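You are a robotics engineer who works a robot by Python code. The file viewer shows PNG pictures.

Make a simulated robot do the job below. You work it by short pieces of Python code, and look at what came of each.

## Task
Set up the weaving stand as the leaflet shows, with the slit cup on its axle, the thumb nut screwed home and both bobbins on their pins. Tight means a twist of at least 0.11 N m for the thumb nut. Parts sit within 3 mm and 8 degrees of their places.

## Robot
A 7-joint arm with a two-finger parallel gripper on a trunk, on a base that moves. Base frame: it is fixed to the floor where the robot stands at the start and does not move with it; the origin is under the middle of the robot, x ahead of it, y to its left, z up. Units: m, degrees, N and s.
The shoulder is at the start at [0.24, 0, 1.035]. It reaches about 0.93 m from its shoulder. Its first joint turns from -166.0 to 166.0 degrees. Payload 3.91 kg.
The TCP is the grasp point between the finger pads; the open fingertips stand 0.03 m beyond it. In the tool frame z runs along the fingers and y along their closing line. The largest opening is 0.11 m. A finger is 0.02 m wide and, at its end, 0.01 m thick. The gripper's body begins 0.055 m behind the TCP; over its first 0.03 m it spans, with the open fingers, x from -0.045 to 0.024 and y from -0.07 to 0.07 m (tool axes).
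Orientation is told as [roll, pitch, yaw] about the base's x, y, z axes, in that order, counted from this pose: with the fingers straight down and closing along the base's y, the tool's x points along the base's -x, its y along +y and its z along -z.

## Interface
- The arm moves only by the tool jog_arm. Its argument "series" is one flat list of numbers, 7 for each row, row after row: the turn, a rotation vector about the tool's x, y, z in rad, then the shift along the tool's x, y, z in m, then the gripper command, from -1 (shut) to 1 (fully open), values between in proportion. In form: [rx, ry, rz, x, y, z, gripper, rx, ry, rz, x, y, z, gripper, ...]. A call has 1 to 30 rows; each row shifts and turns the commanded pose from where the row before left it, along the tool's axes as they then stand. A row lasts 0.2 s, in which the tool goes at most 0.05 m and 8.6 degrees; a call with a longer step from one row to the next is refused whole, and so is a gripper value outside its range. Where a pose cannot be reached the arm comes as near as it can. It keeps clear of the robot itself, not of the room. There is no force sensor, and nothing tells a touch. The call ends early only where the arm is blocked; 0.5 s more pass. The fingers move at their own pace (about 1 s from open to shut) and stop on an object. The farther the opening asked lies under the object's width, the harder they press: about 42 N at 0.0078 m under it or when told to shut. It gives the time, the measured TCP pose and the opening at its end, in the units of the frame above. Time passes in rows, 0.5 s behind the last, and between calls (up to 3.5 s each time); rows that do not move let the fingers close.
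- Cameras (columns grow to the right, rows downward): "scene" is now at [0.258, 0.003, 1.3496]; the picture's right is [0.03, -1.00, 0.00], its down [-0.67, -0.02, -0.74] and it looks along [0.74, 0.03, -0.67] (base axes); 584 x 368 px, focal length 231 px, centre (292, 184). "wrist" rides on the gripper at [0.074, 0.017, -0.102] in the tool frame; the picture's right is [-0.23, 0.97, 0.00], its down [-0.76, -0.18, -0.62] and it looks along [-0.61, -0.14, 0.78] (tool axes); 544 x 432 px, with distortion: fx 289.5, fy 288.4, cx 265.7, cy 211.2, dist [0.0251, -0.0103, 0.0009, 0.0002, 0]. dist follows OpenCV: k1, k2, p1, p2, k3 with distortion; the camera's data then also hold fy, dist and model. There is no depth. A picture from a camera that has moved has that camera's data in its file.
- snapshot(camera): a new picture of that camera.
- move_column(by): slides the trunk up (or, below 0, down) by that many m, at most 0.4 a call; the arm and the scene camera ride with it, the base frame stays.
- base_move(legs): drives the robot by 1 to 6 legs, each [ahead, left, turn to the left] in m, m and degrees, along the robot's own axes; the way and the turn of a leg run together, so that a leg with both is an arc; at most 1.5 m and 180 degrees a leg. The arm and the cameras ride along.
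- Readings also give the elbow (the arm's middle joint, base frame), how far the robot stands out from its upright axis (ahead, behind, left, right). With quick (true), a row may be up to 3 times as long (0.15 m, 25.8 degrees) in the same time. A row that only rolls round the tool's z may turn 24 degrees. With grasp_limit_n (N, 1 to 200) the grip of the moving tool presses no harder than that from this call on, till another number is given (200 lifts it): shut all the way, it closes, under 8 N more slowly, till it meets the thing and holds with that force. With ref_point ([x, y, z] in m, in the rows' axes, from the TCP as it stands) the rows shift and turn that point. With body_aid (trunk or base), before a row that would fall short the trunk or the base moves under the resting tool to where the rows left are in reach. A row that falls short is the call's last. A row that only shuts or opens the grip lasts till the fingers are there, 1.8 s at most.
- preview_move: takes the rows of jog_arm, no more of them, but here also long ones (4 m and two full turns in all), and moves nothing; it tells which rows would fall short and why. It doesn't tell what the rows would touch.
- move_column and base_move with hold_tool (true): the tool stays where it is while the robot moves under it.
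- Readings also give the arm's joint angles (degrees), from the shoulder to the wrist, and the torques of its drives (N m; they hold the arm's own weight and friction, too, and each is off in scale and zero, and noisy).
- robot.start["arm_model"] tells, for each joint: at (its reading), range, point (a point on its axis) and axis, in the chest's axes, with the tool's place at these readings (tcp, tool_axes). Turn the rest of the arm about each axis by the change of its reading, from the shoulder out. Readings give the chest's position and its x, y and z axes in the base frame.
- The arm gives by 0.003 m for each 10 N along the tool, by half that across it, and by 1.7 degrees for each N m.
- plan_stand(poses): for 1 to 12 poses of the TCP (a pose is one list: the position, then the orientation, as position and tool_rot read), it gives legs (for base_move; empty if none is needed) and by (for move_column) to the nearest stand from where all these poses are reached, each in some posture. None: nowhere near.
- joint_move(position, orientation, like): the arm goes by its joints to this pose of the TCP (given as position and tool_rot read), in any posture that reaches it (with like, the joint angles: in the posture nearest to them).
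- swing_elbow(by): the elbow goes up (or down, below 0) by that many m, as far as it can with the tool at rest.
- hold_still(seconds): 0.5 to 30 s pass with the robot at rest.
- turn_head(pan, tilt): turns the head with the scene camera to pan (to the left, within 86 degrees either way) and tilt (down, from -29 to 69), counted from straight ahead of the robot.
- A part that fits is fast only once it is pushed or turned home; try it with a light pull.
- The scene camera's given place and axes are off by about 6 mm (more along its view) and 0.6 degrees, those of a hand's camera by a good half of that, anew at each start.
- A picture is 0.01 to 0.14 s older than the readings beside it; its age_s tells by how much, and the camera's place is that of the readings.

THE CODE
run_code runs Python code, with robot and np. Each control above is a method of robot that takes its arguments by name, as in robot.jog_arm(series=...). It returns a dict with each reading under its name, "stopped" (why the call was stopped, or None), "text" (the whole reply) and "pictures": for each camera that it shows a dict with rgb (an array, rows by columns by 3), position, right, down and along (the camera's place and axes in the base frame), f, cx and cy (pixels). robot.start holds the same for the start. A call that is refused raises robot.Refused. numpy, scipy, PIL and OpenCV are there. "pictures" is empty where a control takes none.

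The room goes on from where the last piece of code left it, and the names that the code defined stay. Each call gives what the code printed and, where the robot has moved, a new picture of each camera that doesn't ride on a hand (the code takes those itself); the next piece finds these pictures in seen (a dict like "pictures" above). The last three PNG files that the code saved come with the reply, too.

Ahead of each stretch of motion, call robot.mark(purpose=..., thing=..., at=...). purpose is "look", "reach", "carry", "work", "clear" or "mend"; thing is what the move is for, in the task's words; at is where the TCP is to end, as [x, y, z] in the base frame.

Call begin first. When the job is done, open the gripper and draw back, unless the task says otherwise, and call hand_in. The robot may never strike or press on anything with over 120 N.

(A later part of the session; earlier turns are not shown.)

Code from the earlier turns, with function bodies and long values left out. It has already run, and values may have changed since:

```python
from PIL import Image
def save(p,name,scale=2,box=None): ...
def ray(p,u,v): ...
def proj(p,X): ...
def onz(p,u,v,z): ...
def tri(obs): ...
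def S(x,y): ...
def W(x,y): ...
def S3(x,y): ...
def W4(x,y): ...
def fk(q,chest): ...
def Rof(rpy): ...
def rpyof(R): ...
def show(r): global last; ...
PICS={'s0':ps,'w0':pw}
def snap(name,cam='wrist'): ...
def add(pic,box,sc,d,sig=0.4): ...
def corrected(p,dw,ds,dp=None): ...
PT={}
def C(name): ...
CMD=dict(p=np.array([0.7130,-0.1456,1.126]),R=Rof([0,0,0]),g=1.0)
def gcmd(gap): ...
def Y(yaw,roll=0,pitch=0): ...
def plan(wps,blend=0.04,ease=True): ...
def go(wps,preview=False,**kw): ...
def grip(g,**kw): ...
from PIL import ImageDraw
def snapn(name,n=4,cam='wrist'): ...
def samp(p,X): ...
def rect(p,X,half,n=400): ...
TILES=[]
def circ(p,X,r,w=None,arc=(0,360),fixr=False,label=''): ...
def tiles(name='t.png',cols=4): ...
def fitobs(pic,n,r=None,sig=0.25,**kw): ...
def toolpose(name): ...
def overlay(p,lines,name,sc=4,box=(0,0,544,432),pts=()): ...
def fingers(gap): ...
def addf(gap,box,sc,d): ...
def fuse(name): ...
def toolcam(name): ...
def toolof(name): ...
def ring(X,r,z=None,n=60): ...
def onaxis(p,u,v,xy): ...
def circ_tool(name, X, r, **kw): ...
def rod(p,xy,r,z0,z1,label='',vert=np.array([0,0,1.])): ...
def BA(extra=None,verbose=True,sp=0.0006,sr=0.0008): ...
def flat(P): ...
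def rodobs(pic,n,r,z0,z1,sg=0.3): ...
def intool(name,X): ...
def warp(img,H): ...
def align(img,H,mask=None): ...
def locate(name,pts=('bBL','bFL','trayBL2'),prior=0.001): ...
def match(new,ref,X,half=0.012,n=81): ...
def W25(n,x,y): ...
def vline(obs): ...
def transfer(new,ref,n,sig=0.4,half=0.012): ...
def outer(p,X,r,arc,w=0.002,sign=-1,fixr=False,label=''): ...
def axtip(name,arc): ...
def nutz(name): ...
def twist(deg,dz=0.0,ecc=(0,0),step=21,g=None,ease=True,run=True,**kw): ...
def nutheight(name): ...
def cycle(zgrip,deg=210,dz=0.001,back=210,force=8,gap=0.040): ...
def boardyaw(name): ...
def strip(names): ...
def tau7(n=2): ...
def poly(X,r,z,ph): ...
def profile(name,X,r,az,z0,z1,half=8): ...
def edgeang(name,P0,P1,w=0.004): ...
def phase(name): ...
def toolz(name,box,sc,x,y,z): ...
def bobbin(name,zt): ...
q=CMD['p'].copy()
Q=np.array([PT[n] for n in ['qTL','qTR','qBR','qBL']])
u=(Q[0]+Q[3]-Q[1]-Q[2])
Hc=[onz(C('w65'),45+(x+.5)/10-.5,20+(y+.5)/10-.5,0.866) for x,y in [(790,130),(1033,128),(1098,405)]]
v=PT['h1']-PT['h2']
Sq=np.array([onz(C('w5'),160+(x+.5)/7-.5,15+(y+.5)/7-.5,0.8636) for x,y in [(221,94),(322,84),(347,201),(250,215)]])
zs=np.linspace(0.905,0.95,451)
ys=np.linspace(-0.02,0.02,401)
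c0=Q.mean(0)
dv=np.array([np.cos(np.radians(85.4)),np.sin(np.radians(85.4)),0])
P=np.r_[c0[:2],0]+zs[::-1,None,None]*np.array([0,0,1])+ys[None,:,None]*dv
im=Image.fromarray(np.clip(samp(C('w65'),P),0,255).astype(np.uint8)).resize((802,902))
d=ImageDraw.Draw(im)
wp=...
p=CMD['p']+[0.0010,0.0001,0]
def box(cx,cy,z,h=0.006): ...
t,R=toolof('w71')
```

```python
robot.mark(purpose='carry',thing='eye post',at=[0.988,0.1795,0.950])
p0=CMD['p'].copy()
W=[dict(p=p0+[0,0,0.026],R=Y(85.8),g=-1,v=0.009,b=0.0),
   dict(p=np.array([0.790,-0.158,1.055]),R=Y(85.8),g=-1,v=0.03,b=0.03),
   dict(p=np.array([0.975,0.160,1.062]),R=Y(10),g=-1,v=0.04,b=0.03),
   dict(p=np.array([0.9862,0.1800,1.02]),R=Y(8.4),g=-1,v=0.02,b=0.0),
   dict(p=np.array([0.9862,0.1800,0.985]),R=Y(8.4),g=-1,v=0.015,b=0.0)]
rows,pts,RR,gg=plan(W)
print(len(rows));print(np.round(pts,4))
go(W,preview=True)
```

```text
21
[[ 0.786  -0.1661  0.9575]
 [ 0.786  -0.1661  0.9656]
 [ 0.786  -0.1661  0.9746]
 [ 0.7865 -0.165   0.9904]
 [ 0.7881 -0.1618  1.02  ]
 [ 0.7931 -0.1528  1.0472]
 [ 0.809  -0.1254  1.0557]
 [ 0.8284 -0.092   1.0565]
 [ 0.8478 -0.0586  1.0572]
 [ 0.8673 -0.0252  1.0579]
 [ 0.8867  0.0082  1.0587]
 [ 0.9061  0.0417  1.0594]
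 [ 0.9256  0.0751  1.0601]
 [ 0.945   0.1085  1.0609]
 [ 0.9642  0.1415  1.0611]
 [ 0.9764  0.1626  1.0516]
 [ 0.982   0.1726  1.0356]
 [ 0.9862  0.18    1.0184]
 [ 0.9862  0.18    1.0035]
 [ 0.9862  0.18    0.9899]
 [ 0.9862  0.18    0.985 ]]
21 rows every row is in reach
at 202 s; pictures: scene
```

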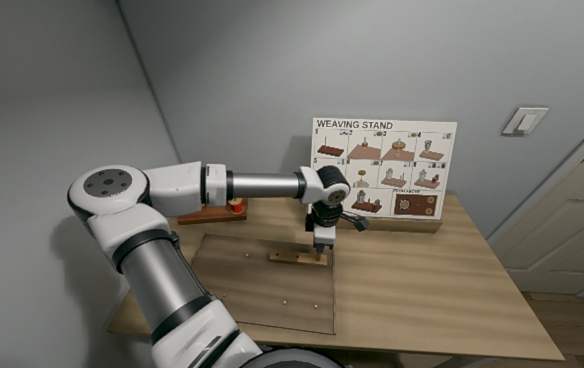

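```python
r=go(W)
snapn('w72');fuse('w72')
c=C('w72')
def sqc(X,az,h=0.00635,z=None):
    a=np.radians(az);u=np.array([np.cos(a),np.sin(a),0]);v=np.array([-np.sin(a),np.cos(a),0]);X=np.array(X,float)
    return [X+h*(s*u+t*v) for s,t in [(1,1),(1,-1),(-1,-1),(-1,1),(1,1)]]
overlay(c,[sqc(PT['sq'],8.4)],'a.png',2,(0,0,544,432))
uv=proj(c,np.array([PT['sq']]))[0];print(uv)
bx=(int(uv[0])-40,int(uv[1])-35,int(uv[0])+40,int(uv[1])+55)
overlay(c,[],'b.png',11,bx);print(bx)
print(intool('w72',PT['sq']), toolof('w72'))
```

```text
t 206.6 stopped None pos [0.9878, 0.1792, 0.983] rot [0.1, 0.1, 8.2] gap 0.004 
  q [-59.7, 92.6, 89.0, 67.4, 88.0, 92.1, 164.1] elbow [0.6277, 0.1928, 1.1746] chest [0.3156, -0.1, 1.1589] 
  tau [-1.41, 20.42, -8.18, -0.39, 0.2, -0.06, 0.03]
  rows 21 cmd [0.9862 0.18   0.985 ] err mm [ 1.6 -0.8 -2. ] rot err [ 0.08  0.11 -0.2 ]
[264.4828 105.9006]
(224, 70, 304, 160)
[-0.0007  0.0007  0.119 ] (array([0.9877, 0.1787, 0.9826]), array([[-0.9898, -0.1426, -0.0035],
       [-0.1426,  0.9898, -0.0006],
       [ 0.0035, -0.0001, -1.    ]]))
at 207 s; pictures: scene, a.png, b.png
```

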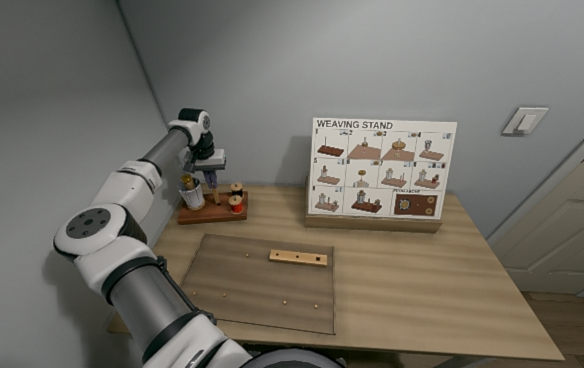

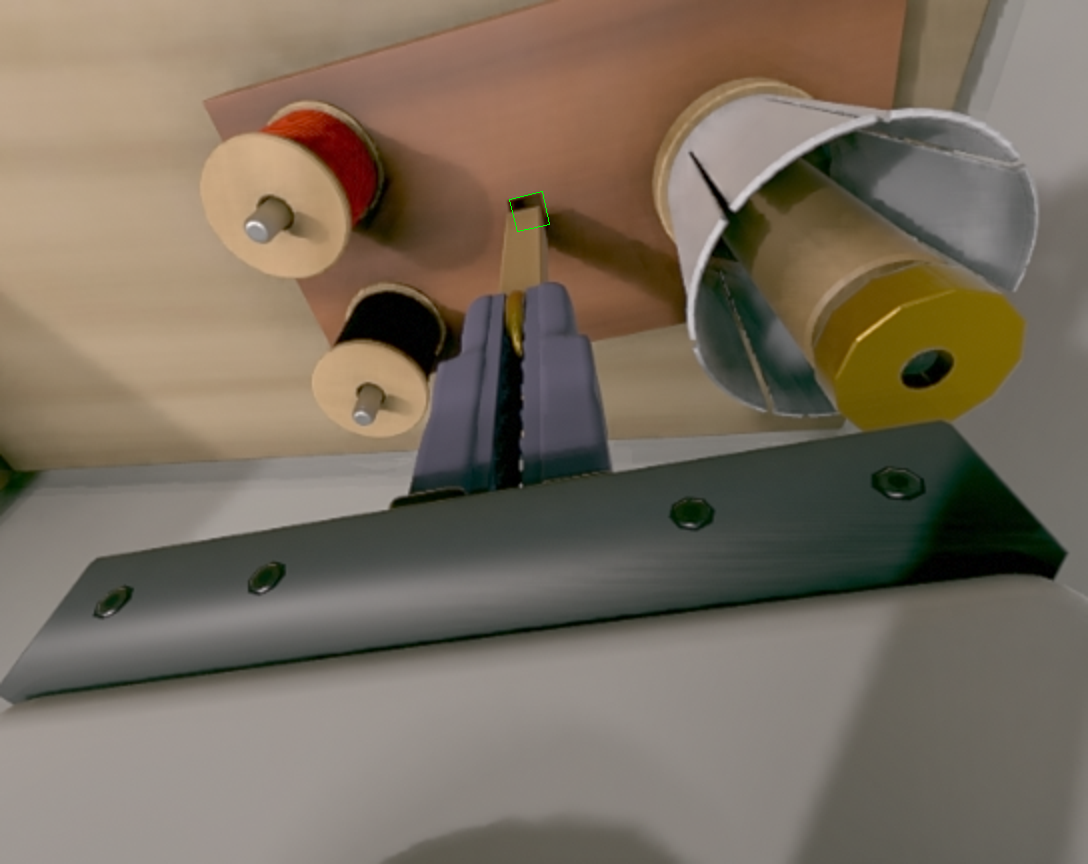

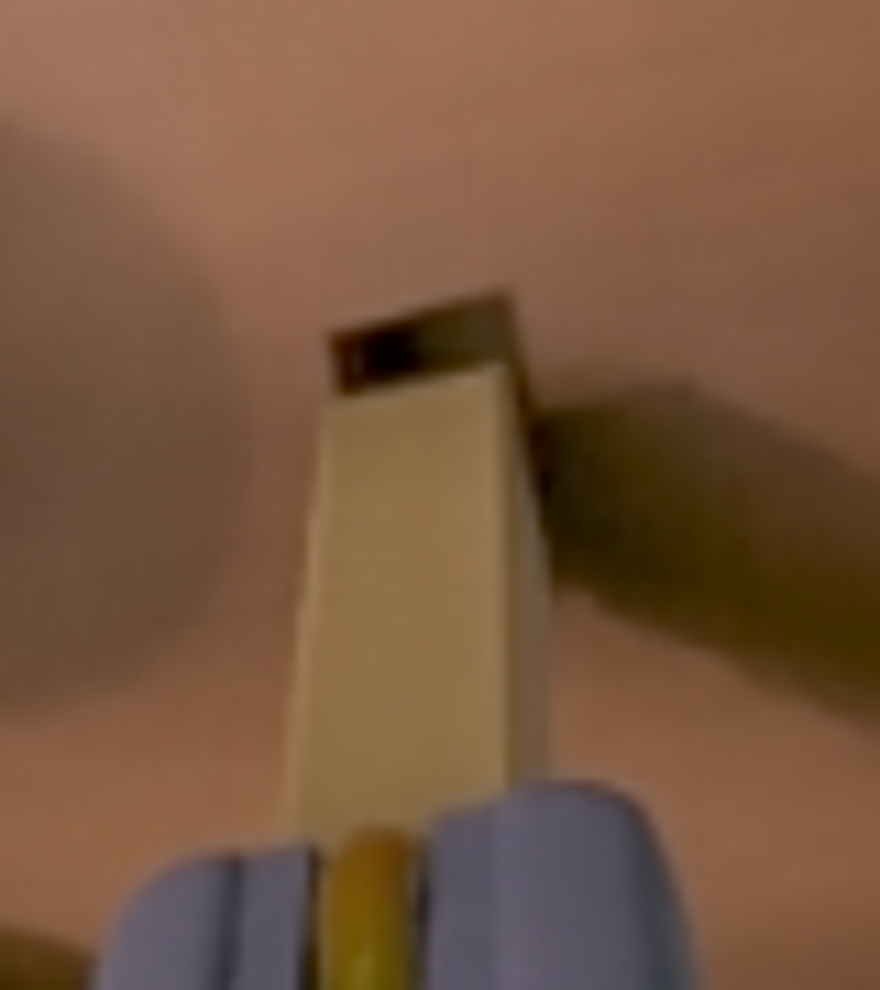

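```python
for z in [0.118,0.119,0.120]:
    print('hole',z,toolz('w72',bx,11,328,332,z)*1000,toolz('w72',bx,11,510,291,z)*1000)
for z in [0.102,0.104,0.105,0.106,0.108]:
    print('post',z,toolz('w72',bx,11,328,402,z)*1000,toolz('w72',bx,11,502,366,z)*1000)
for q in [(357,355),(590,300),(640,530)]:
    print('rack',toolz('w71',(222,85),12,*q,0.0866)*1000)
from PIL import Image
def crop(name,box,sc,g=0.8):
    im=Image.fromarray(np.clip(255*(np.asarray(PICS[name]['rgb'],float)/255)**g,0,255).astype(np.uint8)).crop(box);return im.resize((im.width*sc,im.height*sc),Image.BICUBIC)
A=crop('w71',(235,85,295,165),10);B=crop('w72',(235,85,295,165),10)
im=Image.new('RGB',(1200,800));im.paste(A,(0,0));im.paste(B,(600,0));im.save('a.png')
```

```text
hole 0.118 [  6.0275  -6.2947 118.    ] [  5.8894   6.4372 118.    ]
hole 0.119 [  5.7287  -6.4079 119.    ] [  5.59    6.381 119.   ]
hole 0.12 [  5.4299  -6.5211 120.    ] [  5.2905   6.3247 120.    ]
post 0.102 [  6.5379  -5.5913 102.    ] [  6.2512   5.8343 102.    ]
post 0.104 [  5.8991  -5.8284 104.    ] [  5.6096   5.7073 104.    ]
post 0.105 [  5.5797  -5.9469 105.    ] [  5.2888   5.6439 105.    ]
post 0.106 [  5.2603  -6.0655 106.    ] [  4.968    5.5804 106.    ]
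post 0.108 [  4.6214  -6.3026 108.    ] [  4.3265   5.4535 108.    ]
rack [ 6.6142 -6.4513 86.6   ]
rack [ 6.6931  6.8447 86.6   ]
rack [-6.8685  6.8175 86.6   ]
at 207 s; pictures: a.png
```

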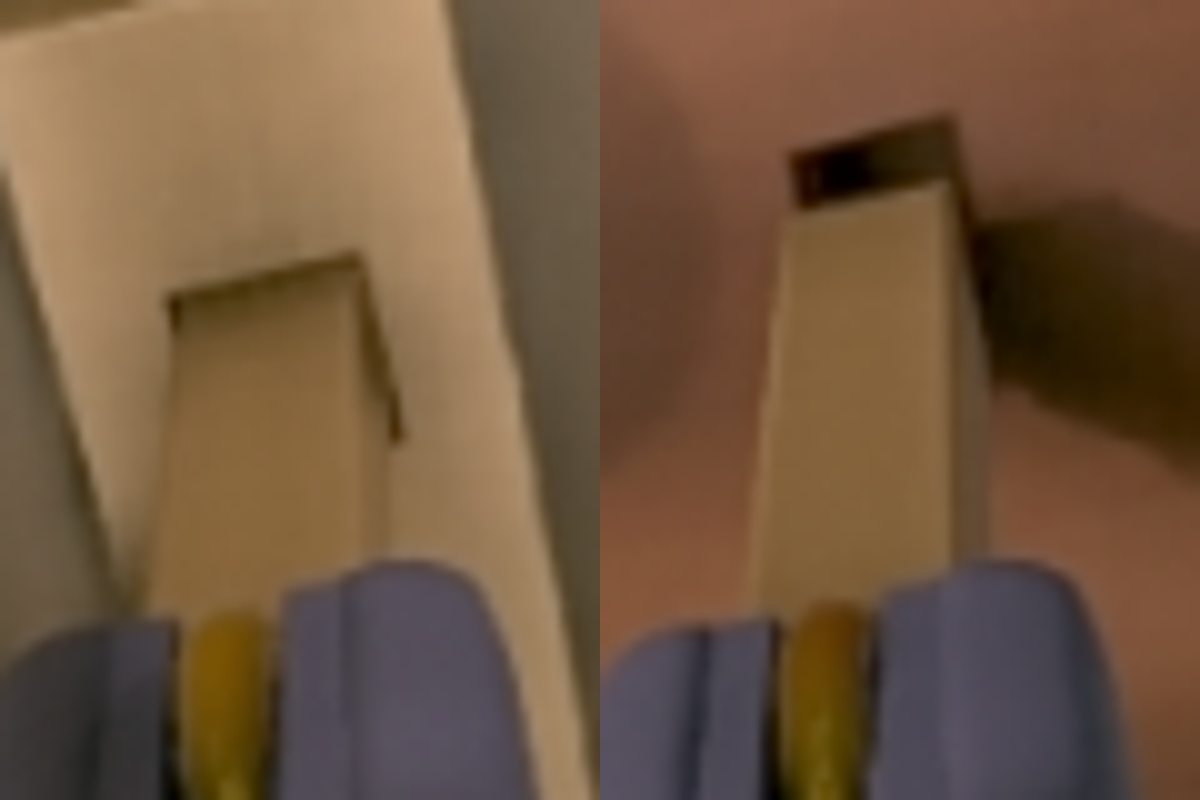

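```python
r=go([dict(p=CMD['p']+[0.0005,0.0001,-0.0115],R=Y(8.4),g=-1,v=0.006,b=0)])
snapn('w73');fuse('w73')
print(intool('w73',PT['sq']), toolof('w73'))
A=crop('w72',(240,85,295,145),11);B=crop('w73',(240,85,295,145),11)
im=Image.new('RGB',(1210,660));im.paste(A,(0,0));im.paste(B,(605,0));im.save('a.png')
```

```text
t 207.6 stopped None pos [0.989, 0.18, 0.9719] rot [0.1, 0.1, 8.2] gap 0.004 
  q [-59.7, 91.8, 89.6, 67.3, 88.6, 91.2, 164.1] elbow [0.6288, 0.1942, 1.1692] chest [0.3156, -0.1, 1.1589] 
  tau [-1.39, 20.24, -8.2, -0.41, 0.19, -0.05, 0.05]
  rows 3 cmd [0.9867 0.1801 0.9735] err mm [ 2.3 -0.1 -1.6] rot err [ 0.08  0.11 -0.2 ]
[ 0.0004 -0.0012  0.1084] (array([0.9884, 0.1807, 0.972 ]), array([[-0.9893, -0.1458, -0.0031],
       [-0.1458,  0.9893,  0.    ],
       [ 0.003 ,  0.0005, -1.    ]]))
at 208 s; pictures: scene, a.png
```

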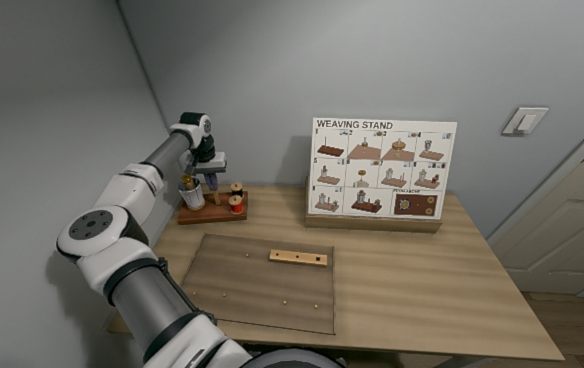

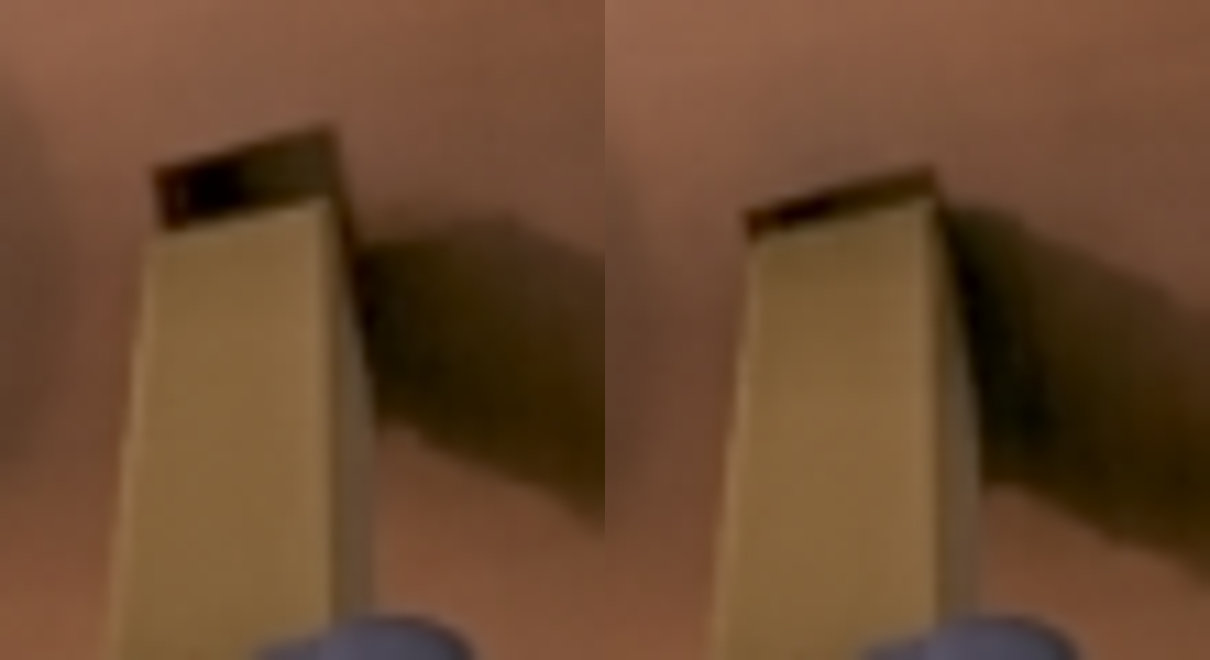

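```python
b2=(240,85)
for z in [0.107,0.108,0.109]:
    print('hole',z,toolz('w73',b2,11,741-605,213,z)*1000,toolz('w73',b2,11,936-605,167,z)*1000)
print('hole72',toolz('w72',b2,11,152,168,.119)*1000,toolz('w72',b2,11,335,124,.119)*1000)
for z in [0.103,0.104,0.105]:
    print('post',z,toolz('w73',b2,11,754-605,240,z)*1000,toolz('w73',b2,11,930-605,199,z)*1000)
# rectified views in tool frame
def trect(name,z,half=0.012,n=480):
    g=np.linspace(-half,half,n);A,B=np.meshgrid(g,g)
    P=np.stack([-B,A,np.full_like(A,z)],-1)
    return np.clip(255*(np.clip(samp(toolcam(name),P),0,255)/255)**0.75,0,255).astype(np.uint8)
from PIL import ImageDraw
ims=[trect('w71',0.0866),trect('w72',0.119),trect('w73',0.108)]
im=Image.fromarray(np.hstack(ims));d=ImageDraw.Draw(im)
for k in range(3):
    o=480*k+240
    for s in (-1,1):
        for t in (-1,1):
            x=o+s*6.35*20;y=240+t*6.35*20
            d.line([x-4,y,x+4,y],fill=(0,255,0));d.line([x,y-4,x,y+4],fill=(0,255,0))
im.save('a.png')
```

```text
hole 0.107 [  6.6895  -6.8159 107.    ] [  6.7001   6.3073 107.    ]
hole 0.108 [  6.3783  -6.9375 108.    ] [  6.389    6.2475 108.    ]
hole 0.109 [  6.0671  -7.059  109.    ] [  6.0779   6.1878 109.    ]
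hole72 [  5.6636  -6.4248 119.    ] [  5.7038   6.4759 119.    ]
post 0.103 [  6.0754  -5.9477 103.    ] [  6.0683   5.7357 103.    ]
post 0.104 [  5.7553  -6.0674 104.    ] [  5.7482   5.672  104.    ]
post 0.105 [  5.4352  -6.1871 105.    ] [  5.4281   5.6084 105.    ]
at 208 s; pictures: a.png
```

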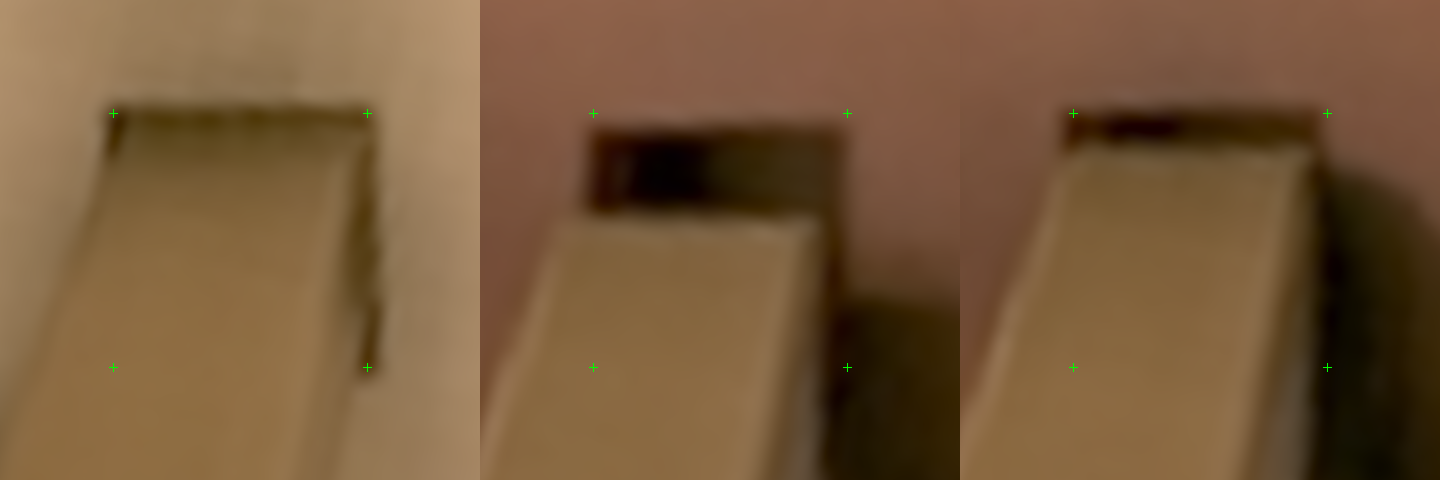

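```python
r=go([dict(p=CMD['p']+[0.0000,-0.0003,-0.009],R=Y(8.4),g=-1,v=0.003,b=0)])
snapn('w74');fuse('w74')
print(intool('w74',PT['sq']))
A=crop('w73',(240,85,295,145),11);B=crop('w74',(240,85,295,145),11)
im=Image.new('RGB',(1210,660));im.paste(A,(0,0));im.paste(B,(605,0));im.save('a.png')
```

```text
t 208.8 stopped None pos [0.9873, 0.1793, 0.9646] rot [0.1, 0.1, 8.2] gap 0.004 
  q [-59.7, 91.2, 90.0, 67.5, 89.0, 90.6, 164.0] elbow [0.6254, 0.1928, 1.166] chest [0.3156, -0.1, 1.1589] 
  tau [-0.95, 20.36, -8.24, -0.75, 0.07, 0.07, 0.12]
  rows 5 cmd [0.9867 0.1798 0.9645] err mm [ 0.6 -0.5  0.1] rot err [ 0.08  0.11 -0.2 ]
[-0.0013  0.0003  0.1001]
at 209 s; pictures: scene, a.png
```

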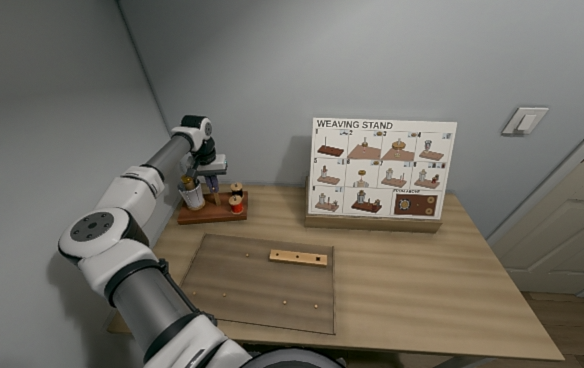

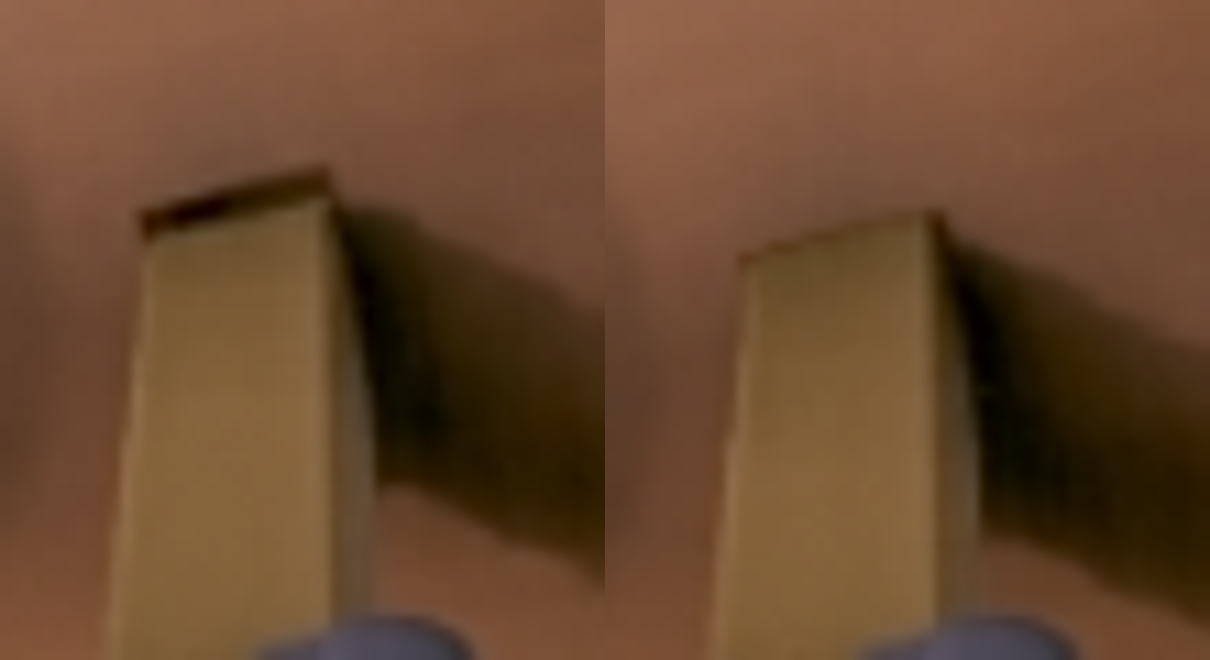

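```python
r=go([dict(p=np.array([0.9869,0.1799,0.9490]),R=Y(8.4),g=-1,v=0.004,b=0)])
snapn('w75');fuse('w75')
print(intool('w75',PT['sq']))
A=crop('w74',(240,85,295,165),11);B=crop('w75',(240,85,295,165),11)
im=Image.new('RGB',(1210,880));im.paste(A,(0,0));im.paste(B,(605,0));im.save('a.png')
crop('w75',(0,0,544,432),2).save('b.png')
```

```text
t 210.2 stopped None pos [0.9877, 0.1795, 0.9523] rot [0.1, 0.0, 8.2] gap 0.004 
  q [-59.6, 90.3, 90.7, 67.4, 89.5, 89.6, 164.0] elbow [0.6271, 0.1931, 1.1594] chest [0.315, -0.1002, 1.1592] 
  tau [-0.61, 16.24, -5.81, -0.73, 0.19, -0.12, 0.11]
  rows 6 cmd [0.9869 0.1799 0.949 ] err mm [ 0.8 -0.4  3.3] rot err [ 0.1   0.01 -0.2 ]
[-0.0001  0.0001  0.0886]
at 210 s; pictures: scene, a.png, b.png
```

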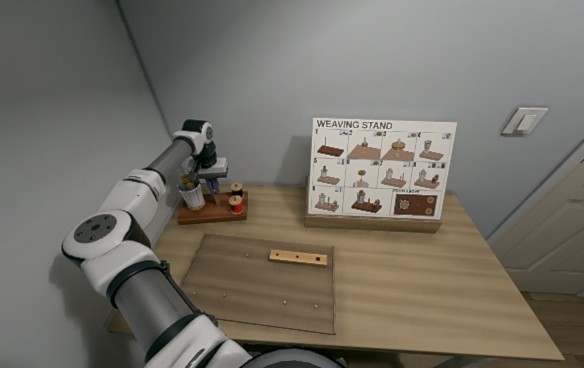

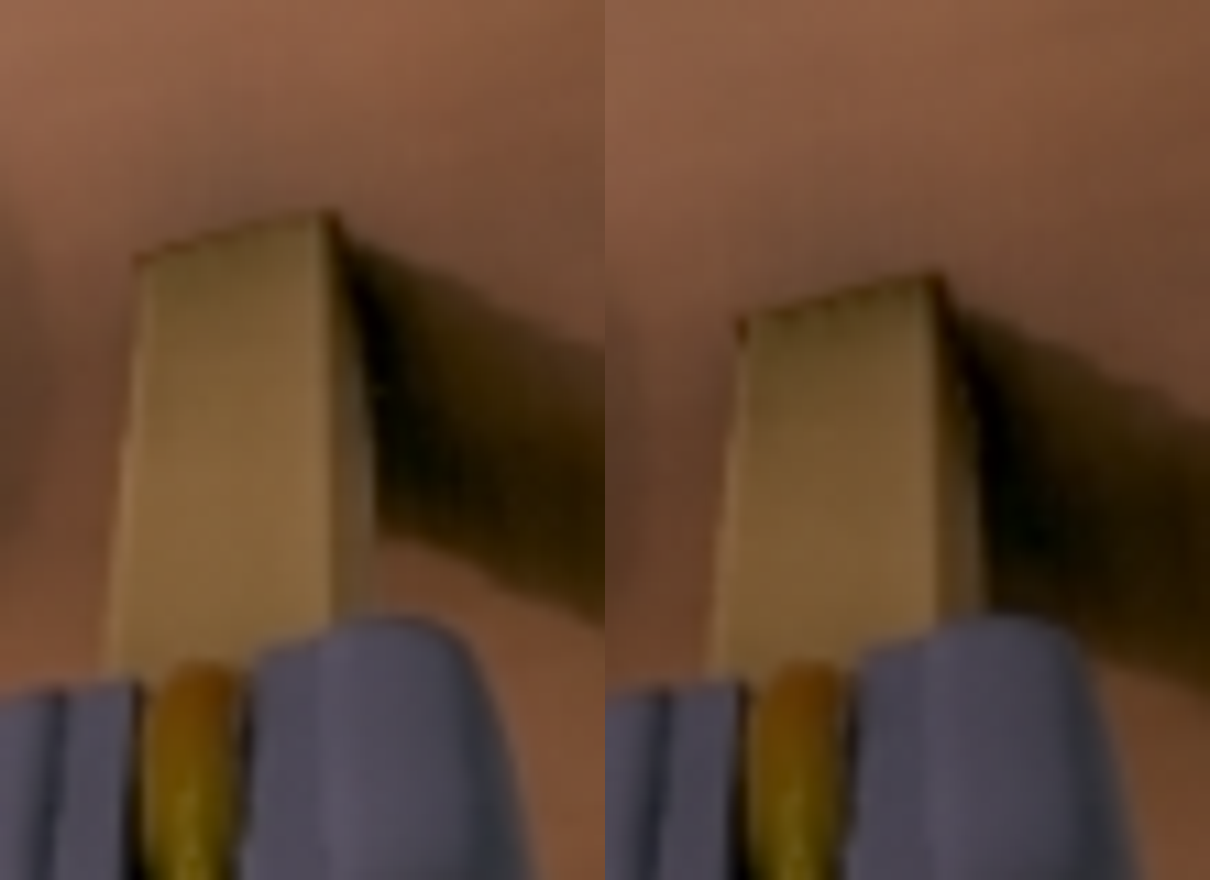

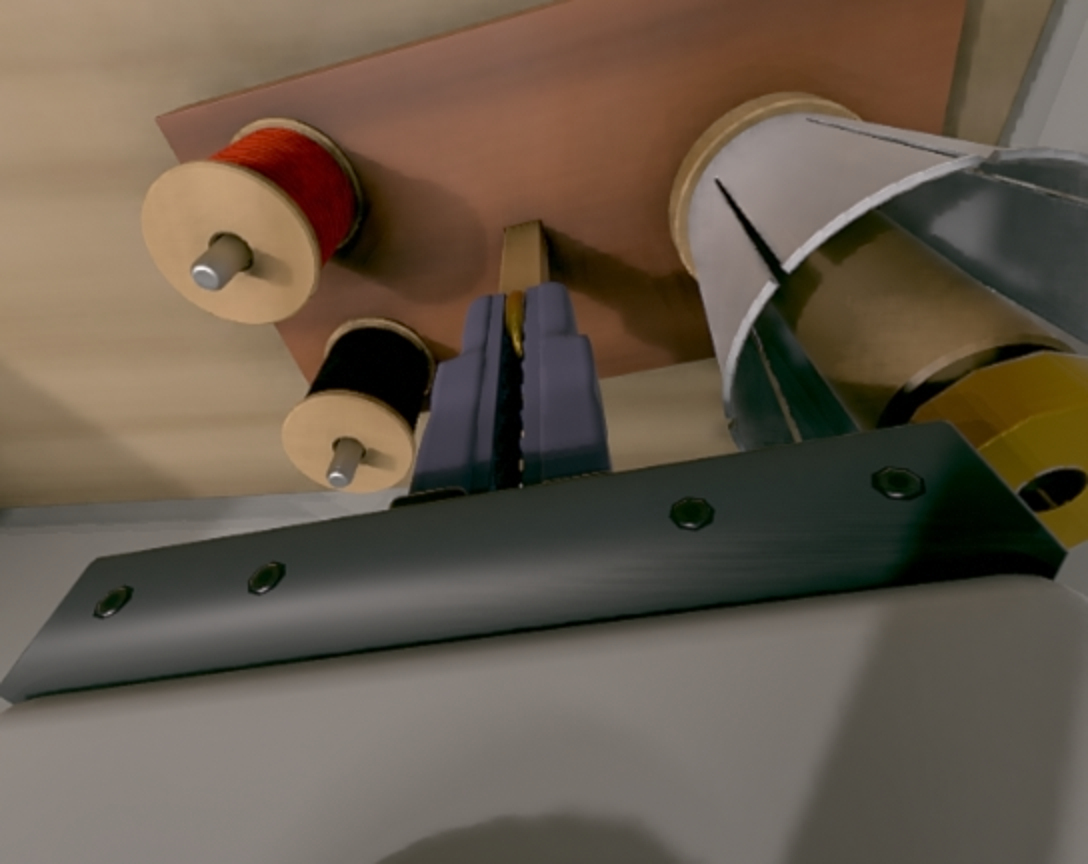

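```python
robot.mark(purpose='work',thing='eye post',at=[0.988,0.1795,0.951])
r=go([dict(p=np.array([0.9869,0.1799,0.9445]),R=Y(8.4),g=-1,v=0.003,b=0)])
snapn('w76');fuse('w76')
print(intool('w76',PT['sq']))
A=crop('w75',(240,85,295,165),11);B=crop('w76',(240,85,295,165),11)
im=Image.new('RGB',(1210,880));im.paste(A,(0,0));im.paste(B,(605,0));im.save('a.png')
```

```text
t 210.9 stopped None pos [0.9875, 0.1794, 0.9522] rot [0.2, -0.1, 8.2] gap 0.004 
  q [-59.6, 90.2, 90.7, 67.4, 89.7, 89.4, 164.0] elbow [0.6271, 0.1931, 1.1594] chest [0.3134, -0.1008, 1.1577] 
  tau [-1.13, 12.37, -3.36, -0.34, 0.27, -0.43, 0.04]
  rows 3 cmd [0.9869 0.1799 0.9445] err mm [ 0.6 -0.5  7.7] rot err [ 0.21 -0.07 -0.2 ]
clock: 210.9
position: [0.9875, 0.1794, 0.9522]
tool_rot: [0.2, -0.1, 8.2]
finger_gap: 0.004
joint angles: [-59.6, 90.2, 90.7, 67.4, 89.7, 89.4, 164.0]
joint torques: [-1.13, 12.37, -3.36, -0.34, 0.27, -0.43, 0.04]
elbow: [0.6271, 0.1931, 1.1594]
joints allow a turn about the tool's z of: [0.0, -330.0]
trunk travel left (down, up): [-0.676, 0.007]
robot x, y, heading: [0.1769, -0.0982, -0.0]
stands out: [0.86, 0.34, 0.357, 0.34]
chest position: [0.3134, -0.1008, 1.1577]
chest axes: [[1.0, -0.0001, 0.0013], [0.0001, 1.0, 0.0004], [-0.0013, -0.0004, 1.0]]
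head pan, tilt: [2.0, 41.9]
[-0.0003  0.0001  0.0882]
at 211 s; pictures: scene, a.png
```

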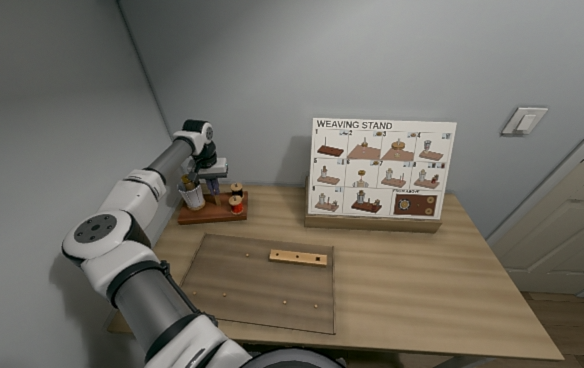

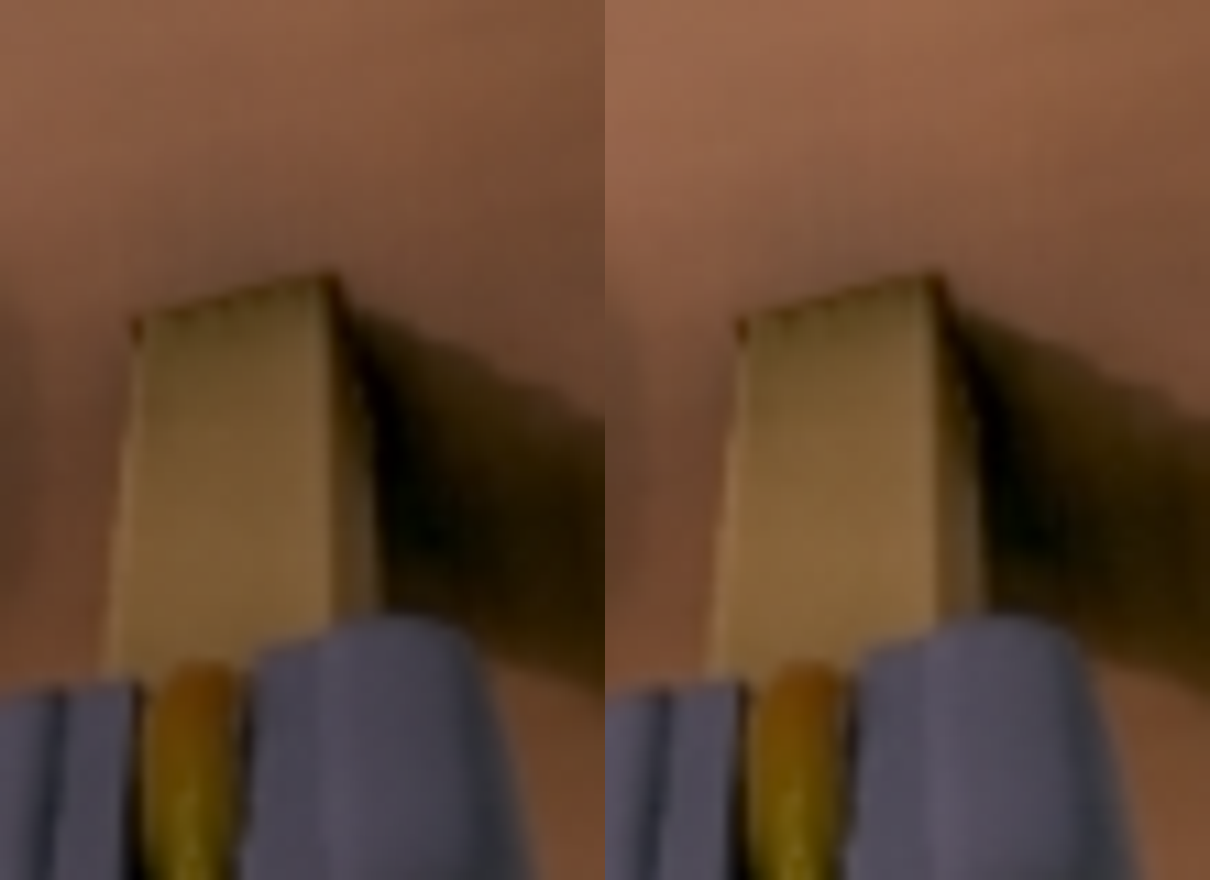

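```python
robot.mark(purpose='clear',thing='eye post',at=[0.80,0.13,1.07])
r=go([dict(p=np.array([0.9869,0.1799,0.9530]),R=Y(8.4),g=-1,v=0.008,b=0)])
r=grip(gcmd(0.02))
W=[dict(p=np.array([0.9869,0.1799,1.03]),R=Y(8.4),g=gcmd(0.02),v=0.03,b=0.0),
   dict(p=np.array([0.975,0.174,1.075]),R=Y(8.4),g=gcmd(0.03),v=0.04,b=0.03),
   dict(p=np.array([0.80,0.13,1.07]),R=Y(8.4),g=gcmd(0.08),v=0.045,b=0.0)]
assert r['finger_gap']>0.015
r=go(W)
snapn('w77');fuse('w77')
crop('w77',(0,0,544,432),2).save('a.png')
snapn('s77',cam='scene')
crop('s77',(150,130,300,250),7).save('b.png')
```

```text
t 211.6 stopped None pos [0.9876, 0.1794, 0.9523] rot [0.1, 0.0, 8.2] gap 0.004 
  q [-59.8, 90.4, 90.7, 67.7, 89.5, 89.5, 163.9] elbow [0.6277, 0.1936, 1.1587] chest [0.3151, -0.1004, 1.158] 
  tau [-1.22, 20.76, -8.1, -0.25, 0.03, 0.09, 0.09]
  rows 2 cmd [0.9869 0.1799 0.953 ] err mm [ 0.7 -0.5 -0.7] rot err [ 0.1   0.01 -0.2 ]
t 212.4 stopped None pos [0.9876, 0.1794, 0.9524] rot [0.1, 0.0, 8.2] gap 0.0197 
  q [-59.8, 90.4, 90.7, 67.7, 89.5, 89.5, 163.9] elbow [0.6277, 0.1936, 1.1587] chest [0.3152, -0.1004, 1.1582] 
  tau [-1.01, 20.49, -8.24, -0.58, 0.17, 0.01, 0.08]
  err mm [ 0.7 -0.5 -0.6]
t 214.8 stopped None pos [0.7995, 0.1289, 1.069] rot [0.4, -0.1, 8.3] gap 0.0799 
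  q [-87.3, 97.8, 77.9, 111.9, 78.6, 98.3, 145.5] elbow [0.4667, 0.2521, 1.2157] chest [0.3149, -0.0995, 1.1601] 
  tau [-1.02, 13.73, -8.52, -1.38, 0.07, 0.11, 0.03]
  rows 10 cmd [0.8  0.13 1.07] err mm [-0.5 -1.1 -1. ] rot err [ 0.41 -0.04 -0.1 ]
at 215 s; pictures: scene, a.png, b.png
```

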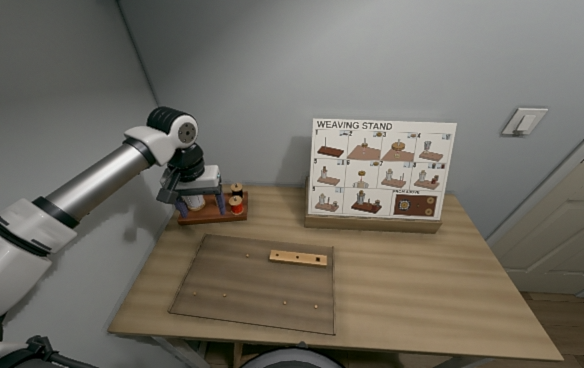

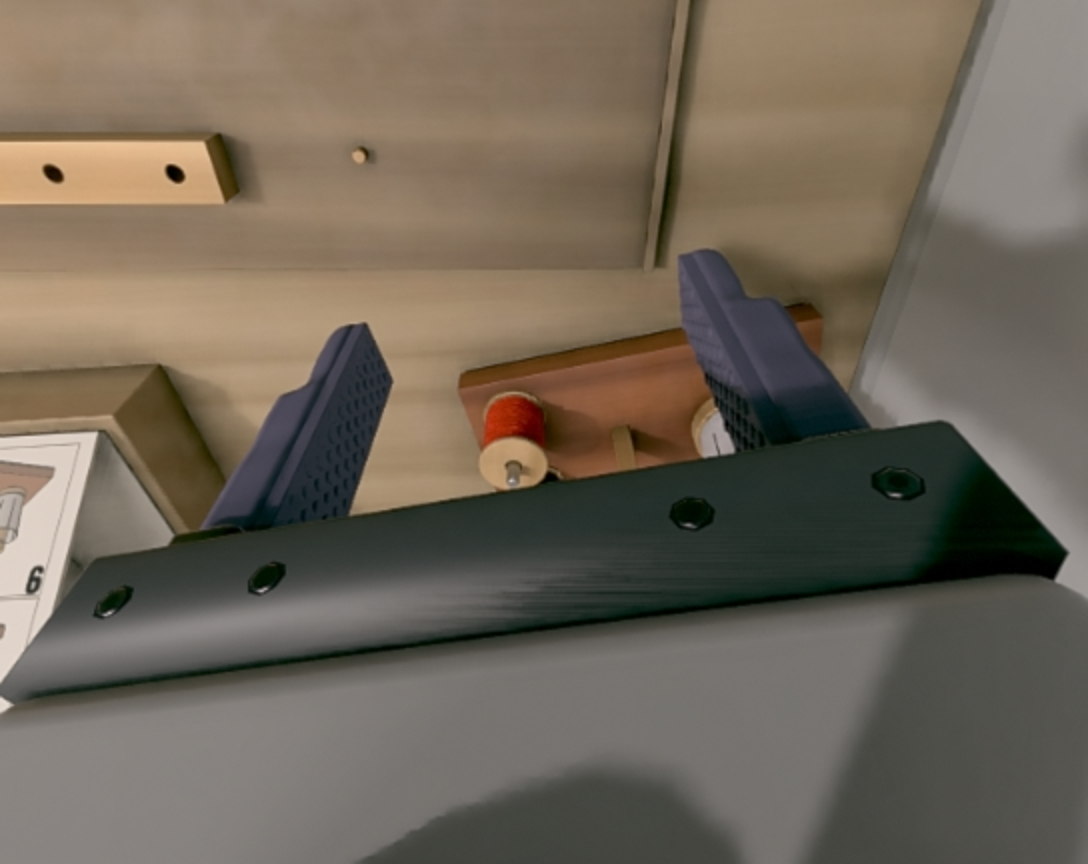

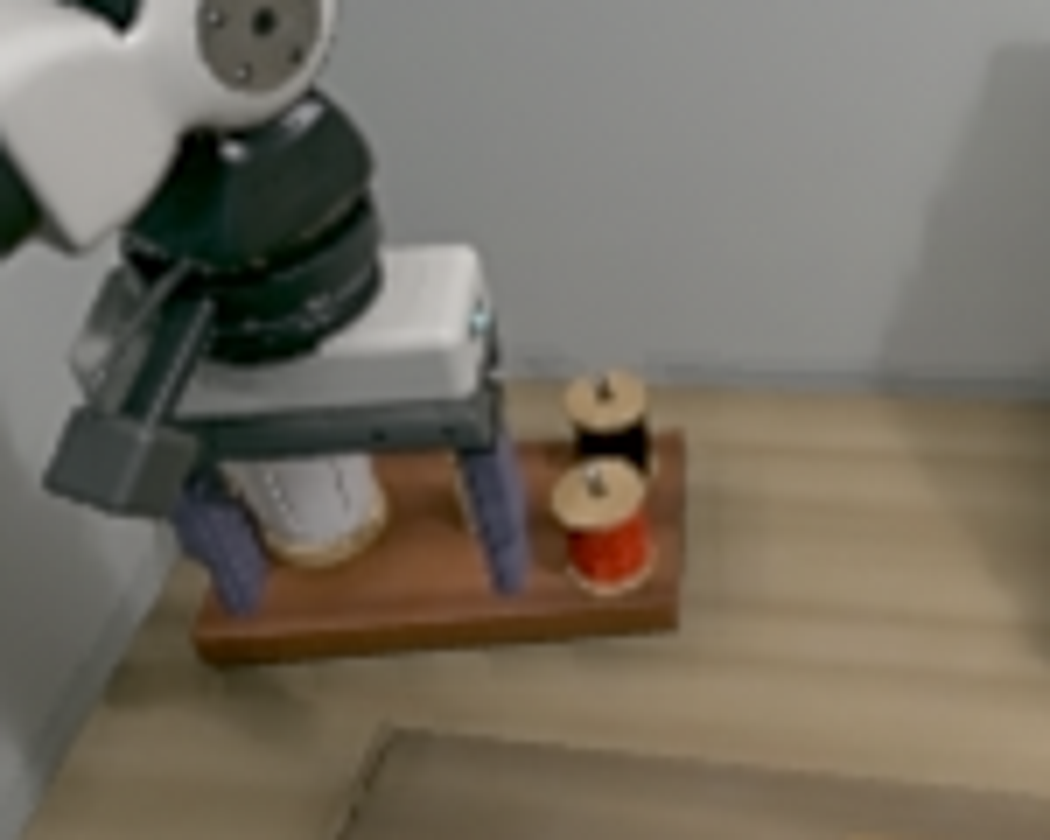

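```python
robot.mark(purpose='clear',thing='weaving stand',at=[0.79,0.11,1.19])
W=[dict(p=np.array([0.79,0.11,1.19]),R=Y(8.4),g=1.0,v=0.045,b=0.0)]
r=go(W)
snapn('s78',cam='scene',n=6);snapn('w78');fuse('w78')
crop('s78',(160,140,280,240),9).save('a.png')
crop('w78',(0,0,544,432),2).save('b.png')
print(TILES if not isinstance(TILES,(dict,list)) else (type(TILES),len(TILES)))
```

```text
t 216.2 stopped None pos [0.7906, 0.109, 1.1891] rot [0.1, -0.2, 8.2] gap 0.11 
  q [-86.3, 108.0, 67.4, 106.3, 65.8, 105.2, 144.9] elbow [0.4712, 0.236, 1.2857] chest [0.315, -0.0995, 1.1602] 
  tau [-1.4, 12.91, -7.82, -2.86, 0.15, 0.01, 0.06]
  rows 5 cmd [0.79 0.11 1.19] err mm [ 0.6 -1.  -0.9] rot err [ 0.13 -0.18 -0.2 ]
(<class 'list'>, 0)
at 216 s; pictures: scene, a.png, b.png
```

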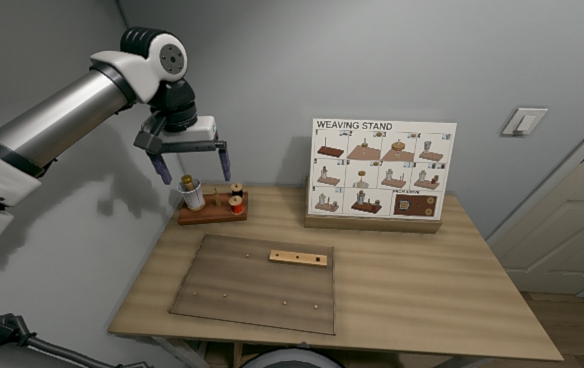

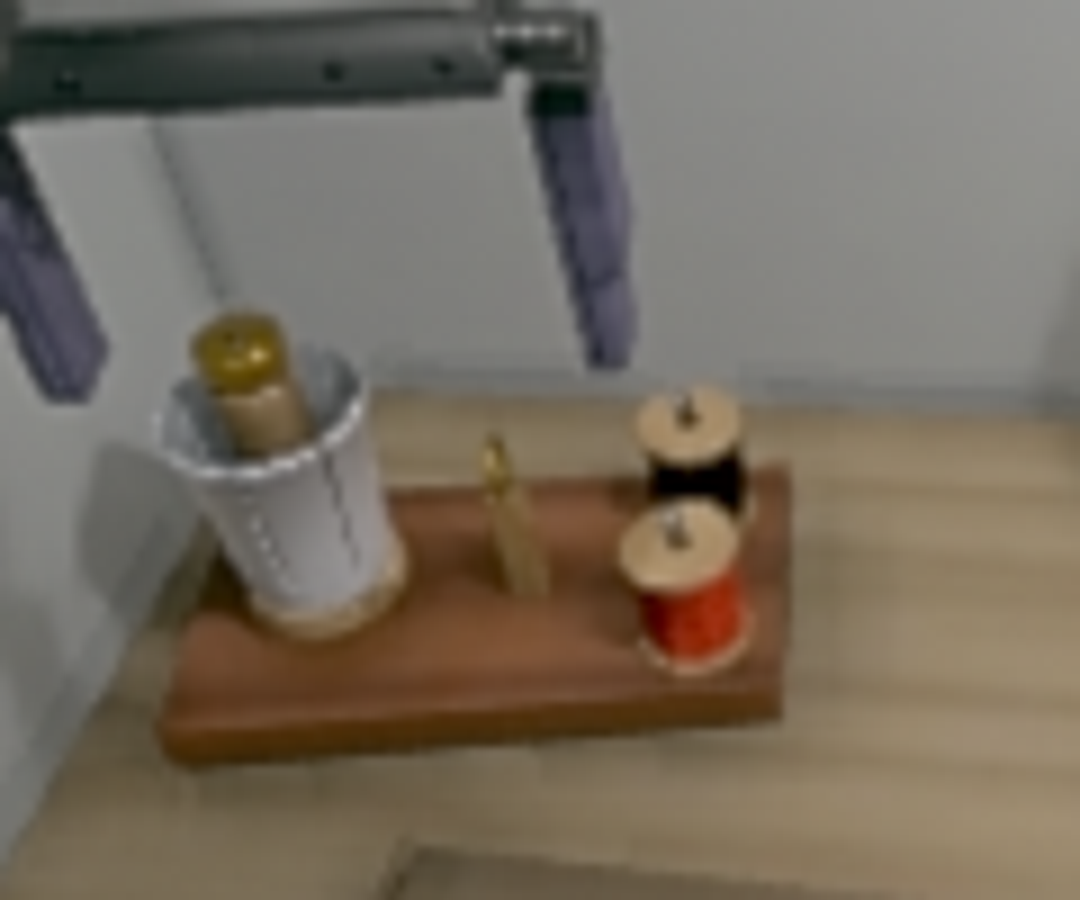

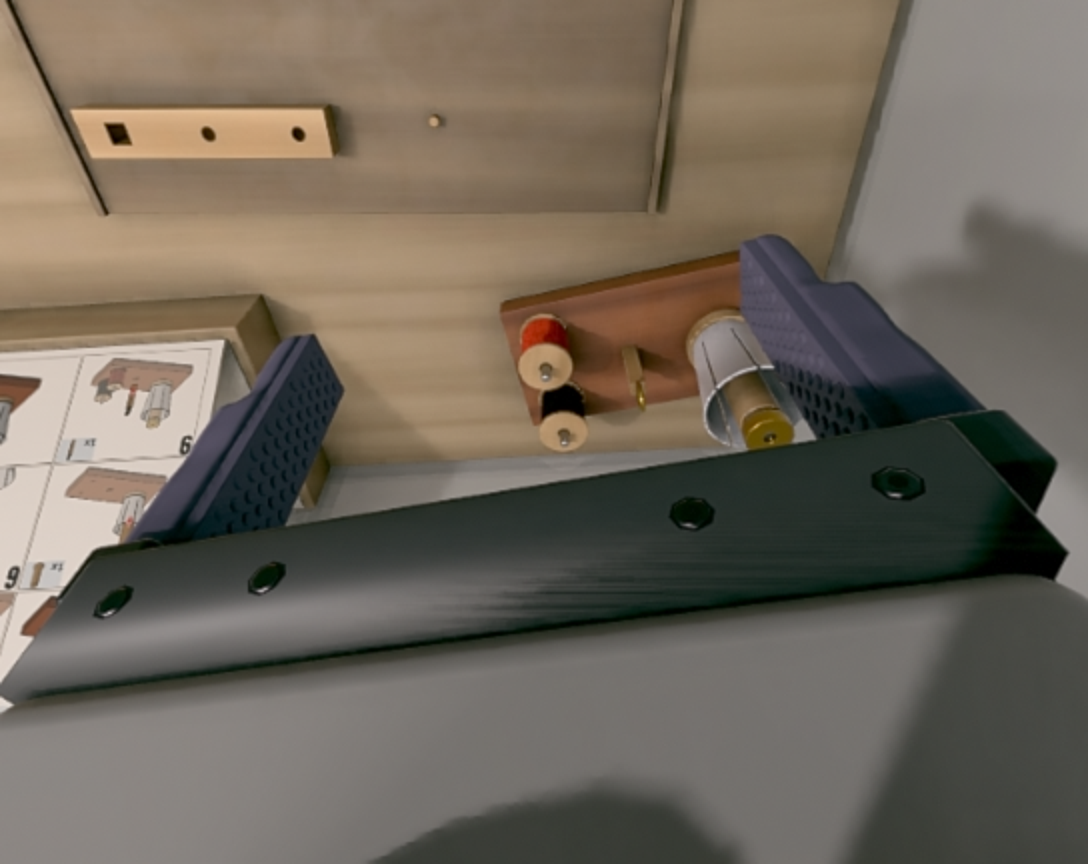

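```python
sc=[]
for k,p in PICS.items():
    if 'dist' in p:
        a=np.asarray(p['rgb'],float)[:260]
        g=a.mean(2);gy,gx=np.gradient(g)
        sc.append((float(((g>140)&(np.abs(a[...,0]-a[...,2])<25)&(np.hypot(gx,gy)>6)).sum()),k,np.round(p['tcp'],3).tolist()))
sc.sort(reverse=True);print(sc[:8]);print(list(PICS))
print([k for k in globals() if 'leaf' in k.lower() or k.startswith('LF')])
crop('s78',(300,112,465,226),7,g=1.0).save('a.png')
im=Image.new('RGB',(1088,864))
for i,(s,k,_) in enumerate(sc[:4]): im.paste(crop(k,(0,0,544,432),1),(544*(i%2),432*(i//2)))
im.save('b.png')
```

```text
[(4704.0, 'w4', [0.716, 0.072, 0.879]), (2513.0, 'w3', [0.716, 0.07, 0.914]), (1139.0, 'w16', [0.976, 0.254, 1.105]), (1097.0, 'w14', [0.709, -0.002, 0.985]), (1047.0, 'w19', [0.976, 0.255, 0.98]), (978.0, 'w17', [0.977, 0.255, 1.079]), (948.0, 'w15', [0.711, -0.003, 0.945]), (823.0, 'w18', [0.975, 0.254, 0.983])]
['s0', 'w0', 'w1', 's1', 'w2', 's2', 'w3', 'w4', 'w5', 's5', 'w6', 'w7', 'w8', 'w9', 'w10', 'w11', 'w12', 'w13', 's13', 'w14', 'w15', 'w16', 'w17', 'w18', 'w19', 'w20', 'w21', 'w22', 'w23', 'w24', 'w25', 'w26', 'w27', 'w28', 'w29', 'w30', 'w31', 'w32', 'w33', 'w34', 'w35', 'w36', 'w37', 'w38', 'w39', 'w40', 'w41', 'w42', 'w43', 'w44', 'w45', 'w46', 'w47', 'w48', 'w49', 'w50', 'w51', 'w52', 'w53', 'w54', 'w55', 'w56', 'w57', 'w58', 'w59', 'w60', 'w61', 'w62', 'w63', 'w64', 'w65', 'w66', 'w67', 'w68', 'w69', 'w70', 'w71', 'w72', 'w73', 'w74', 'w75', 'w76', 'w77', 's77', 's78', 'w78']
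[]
at 216 s; pictures: a.png, b.png
```

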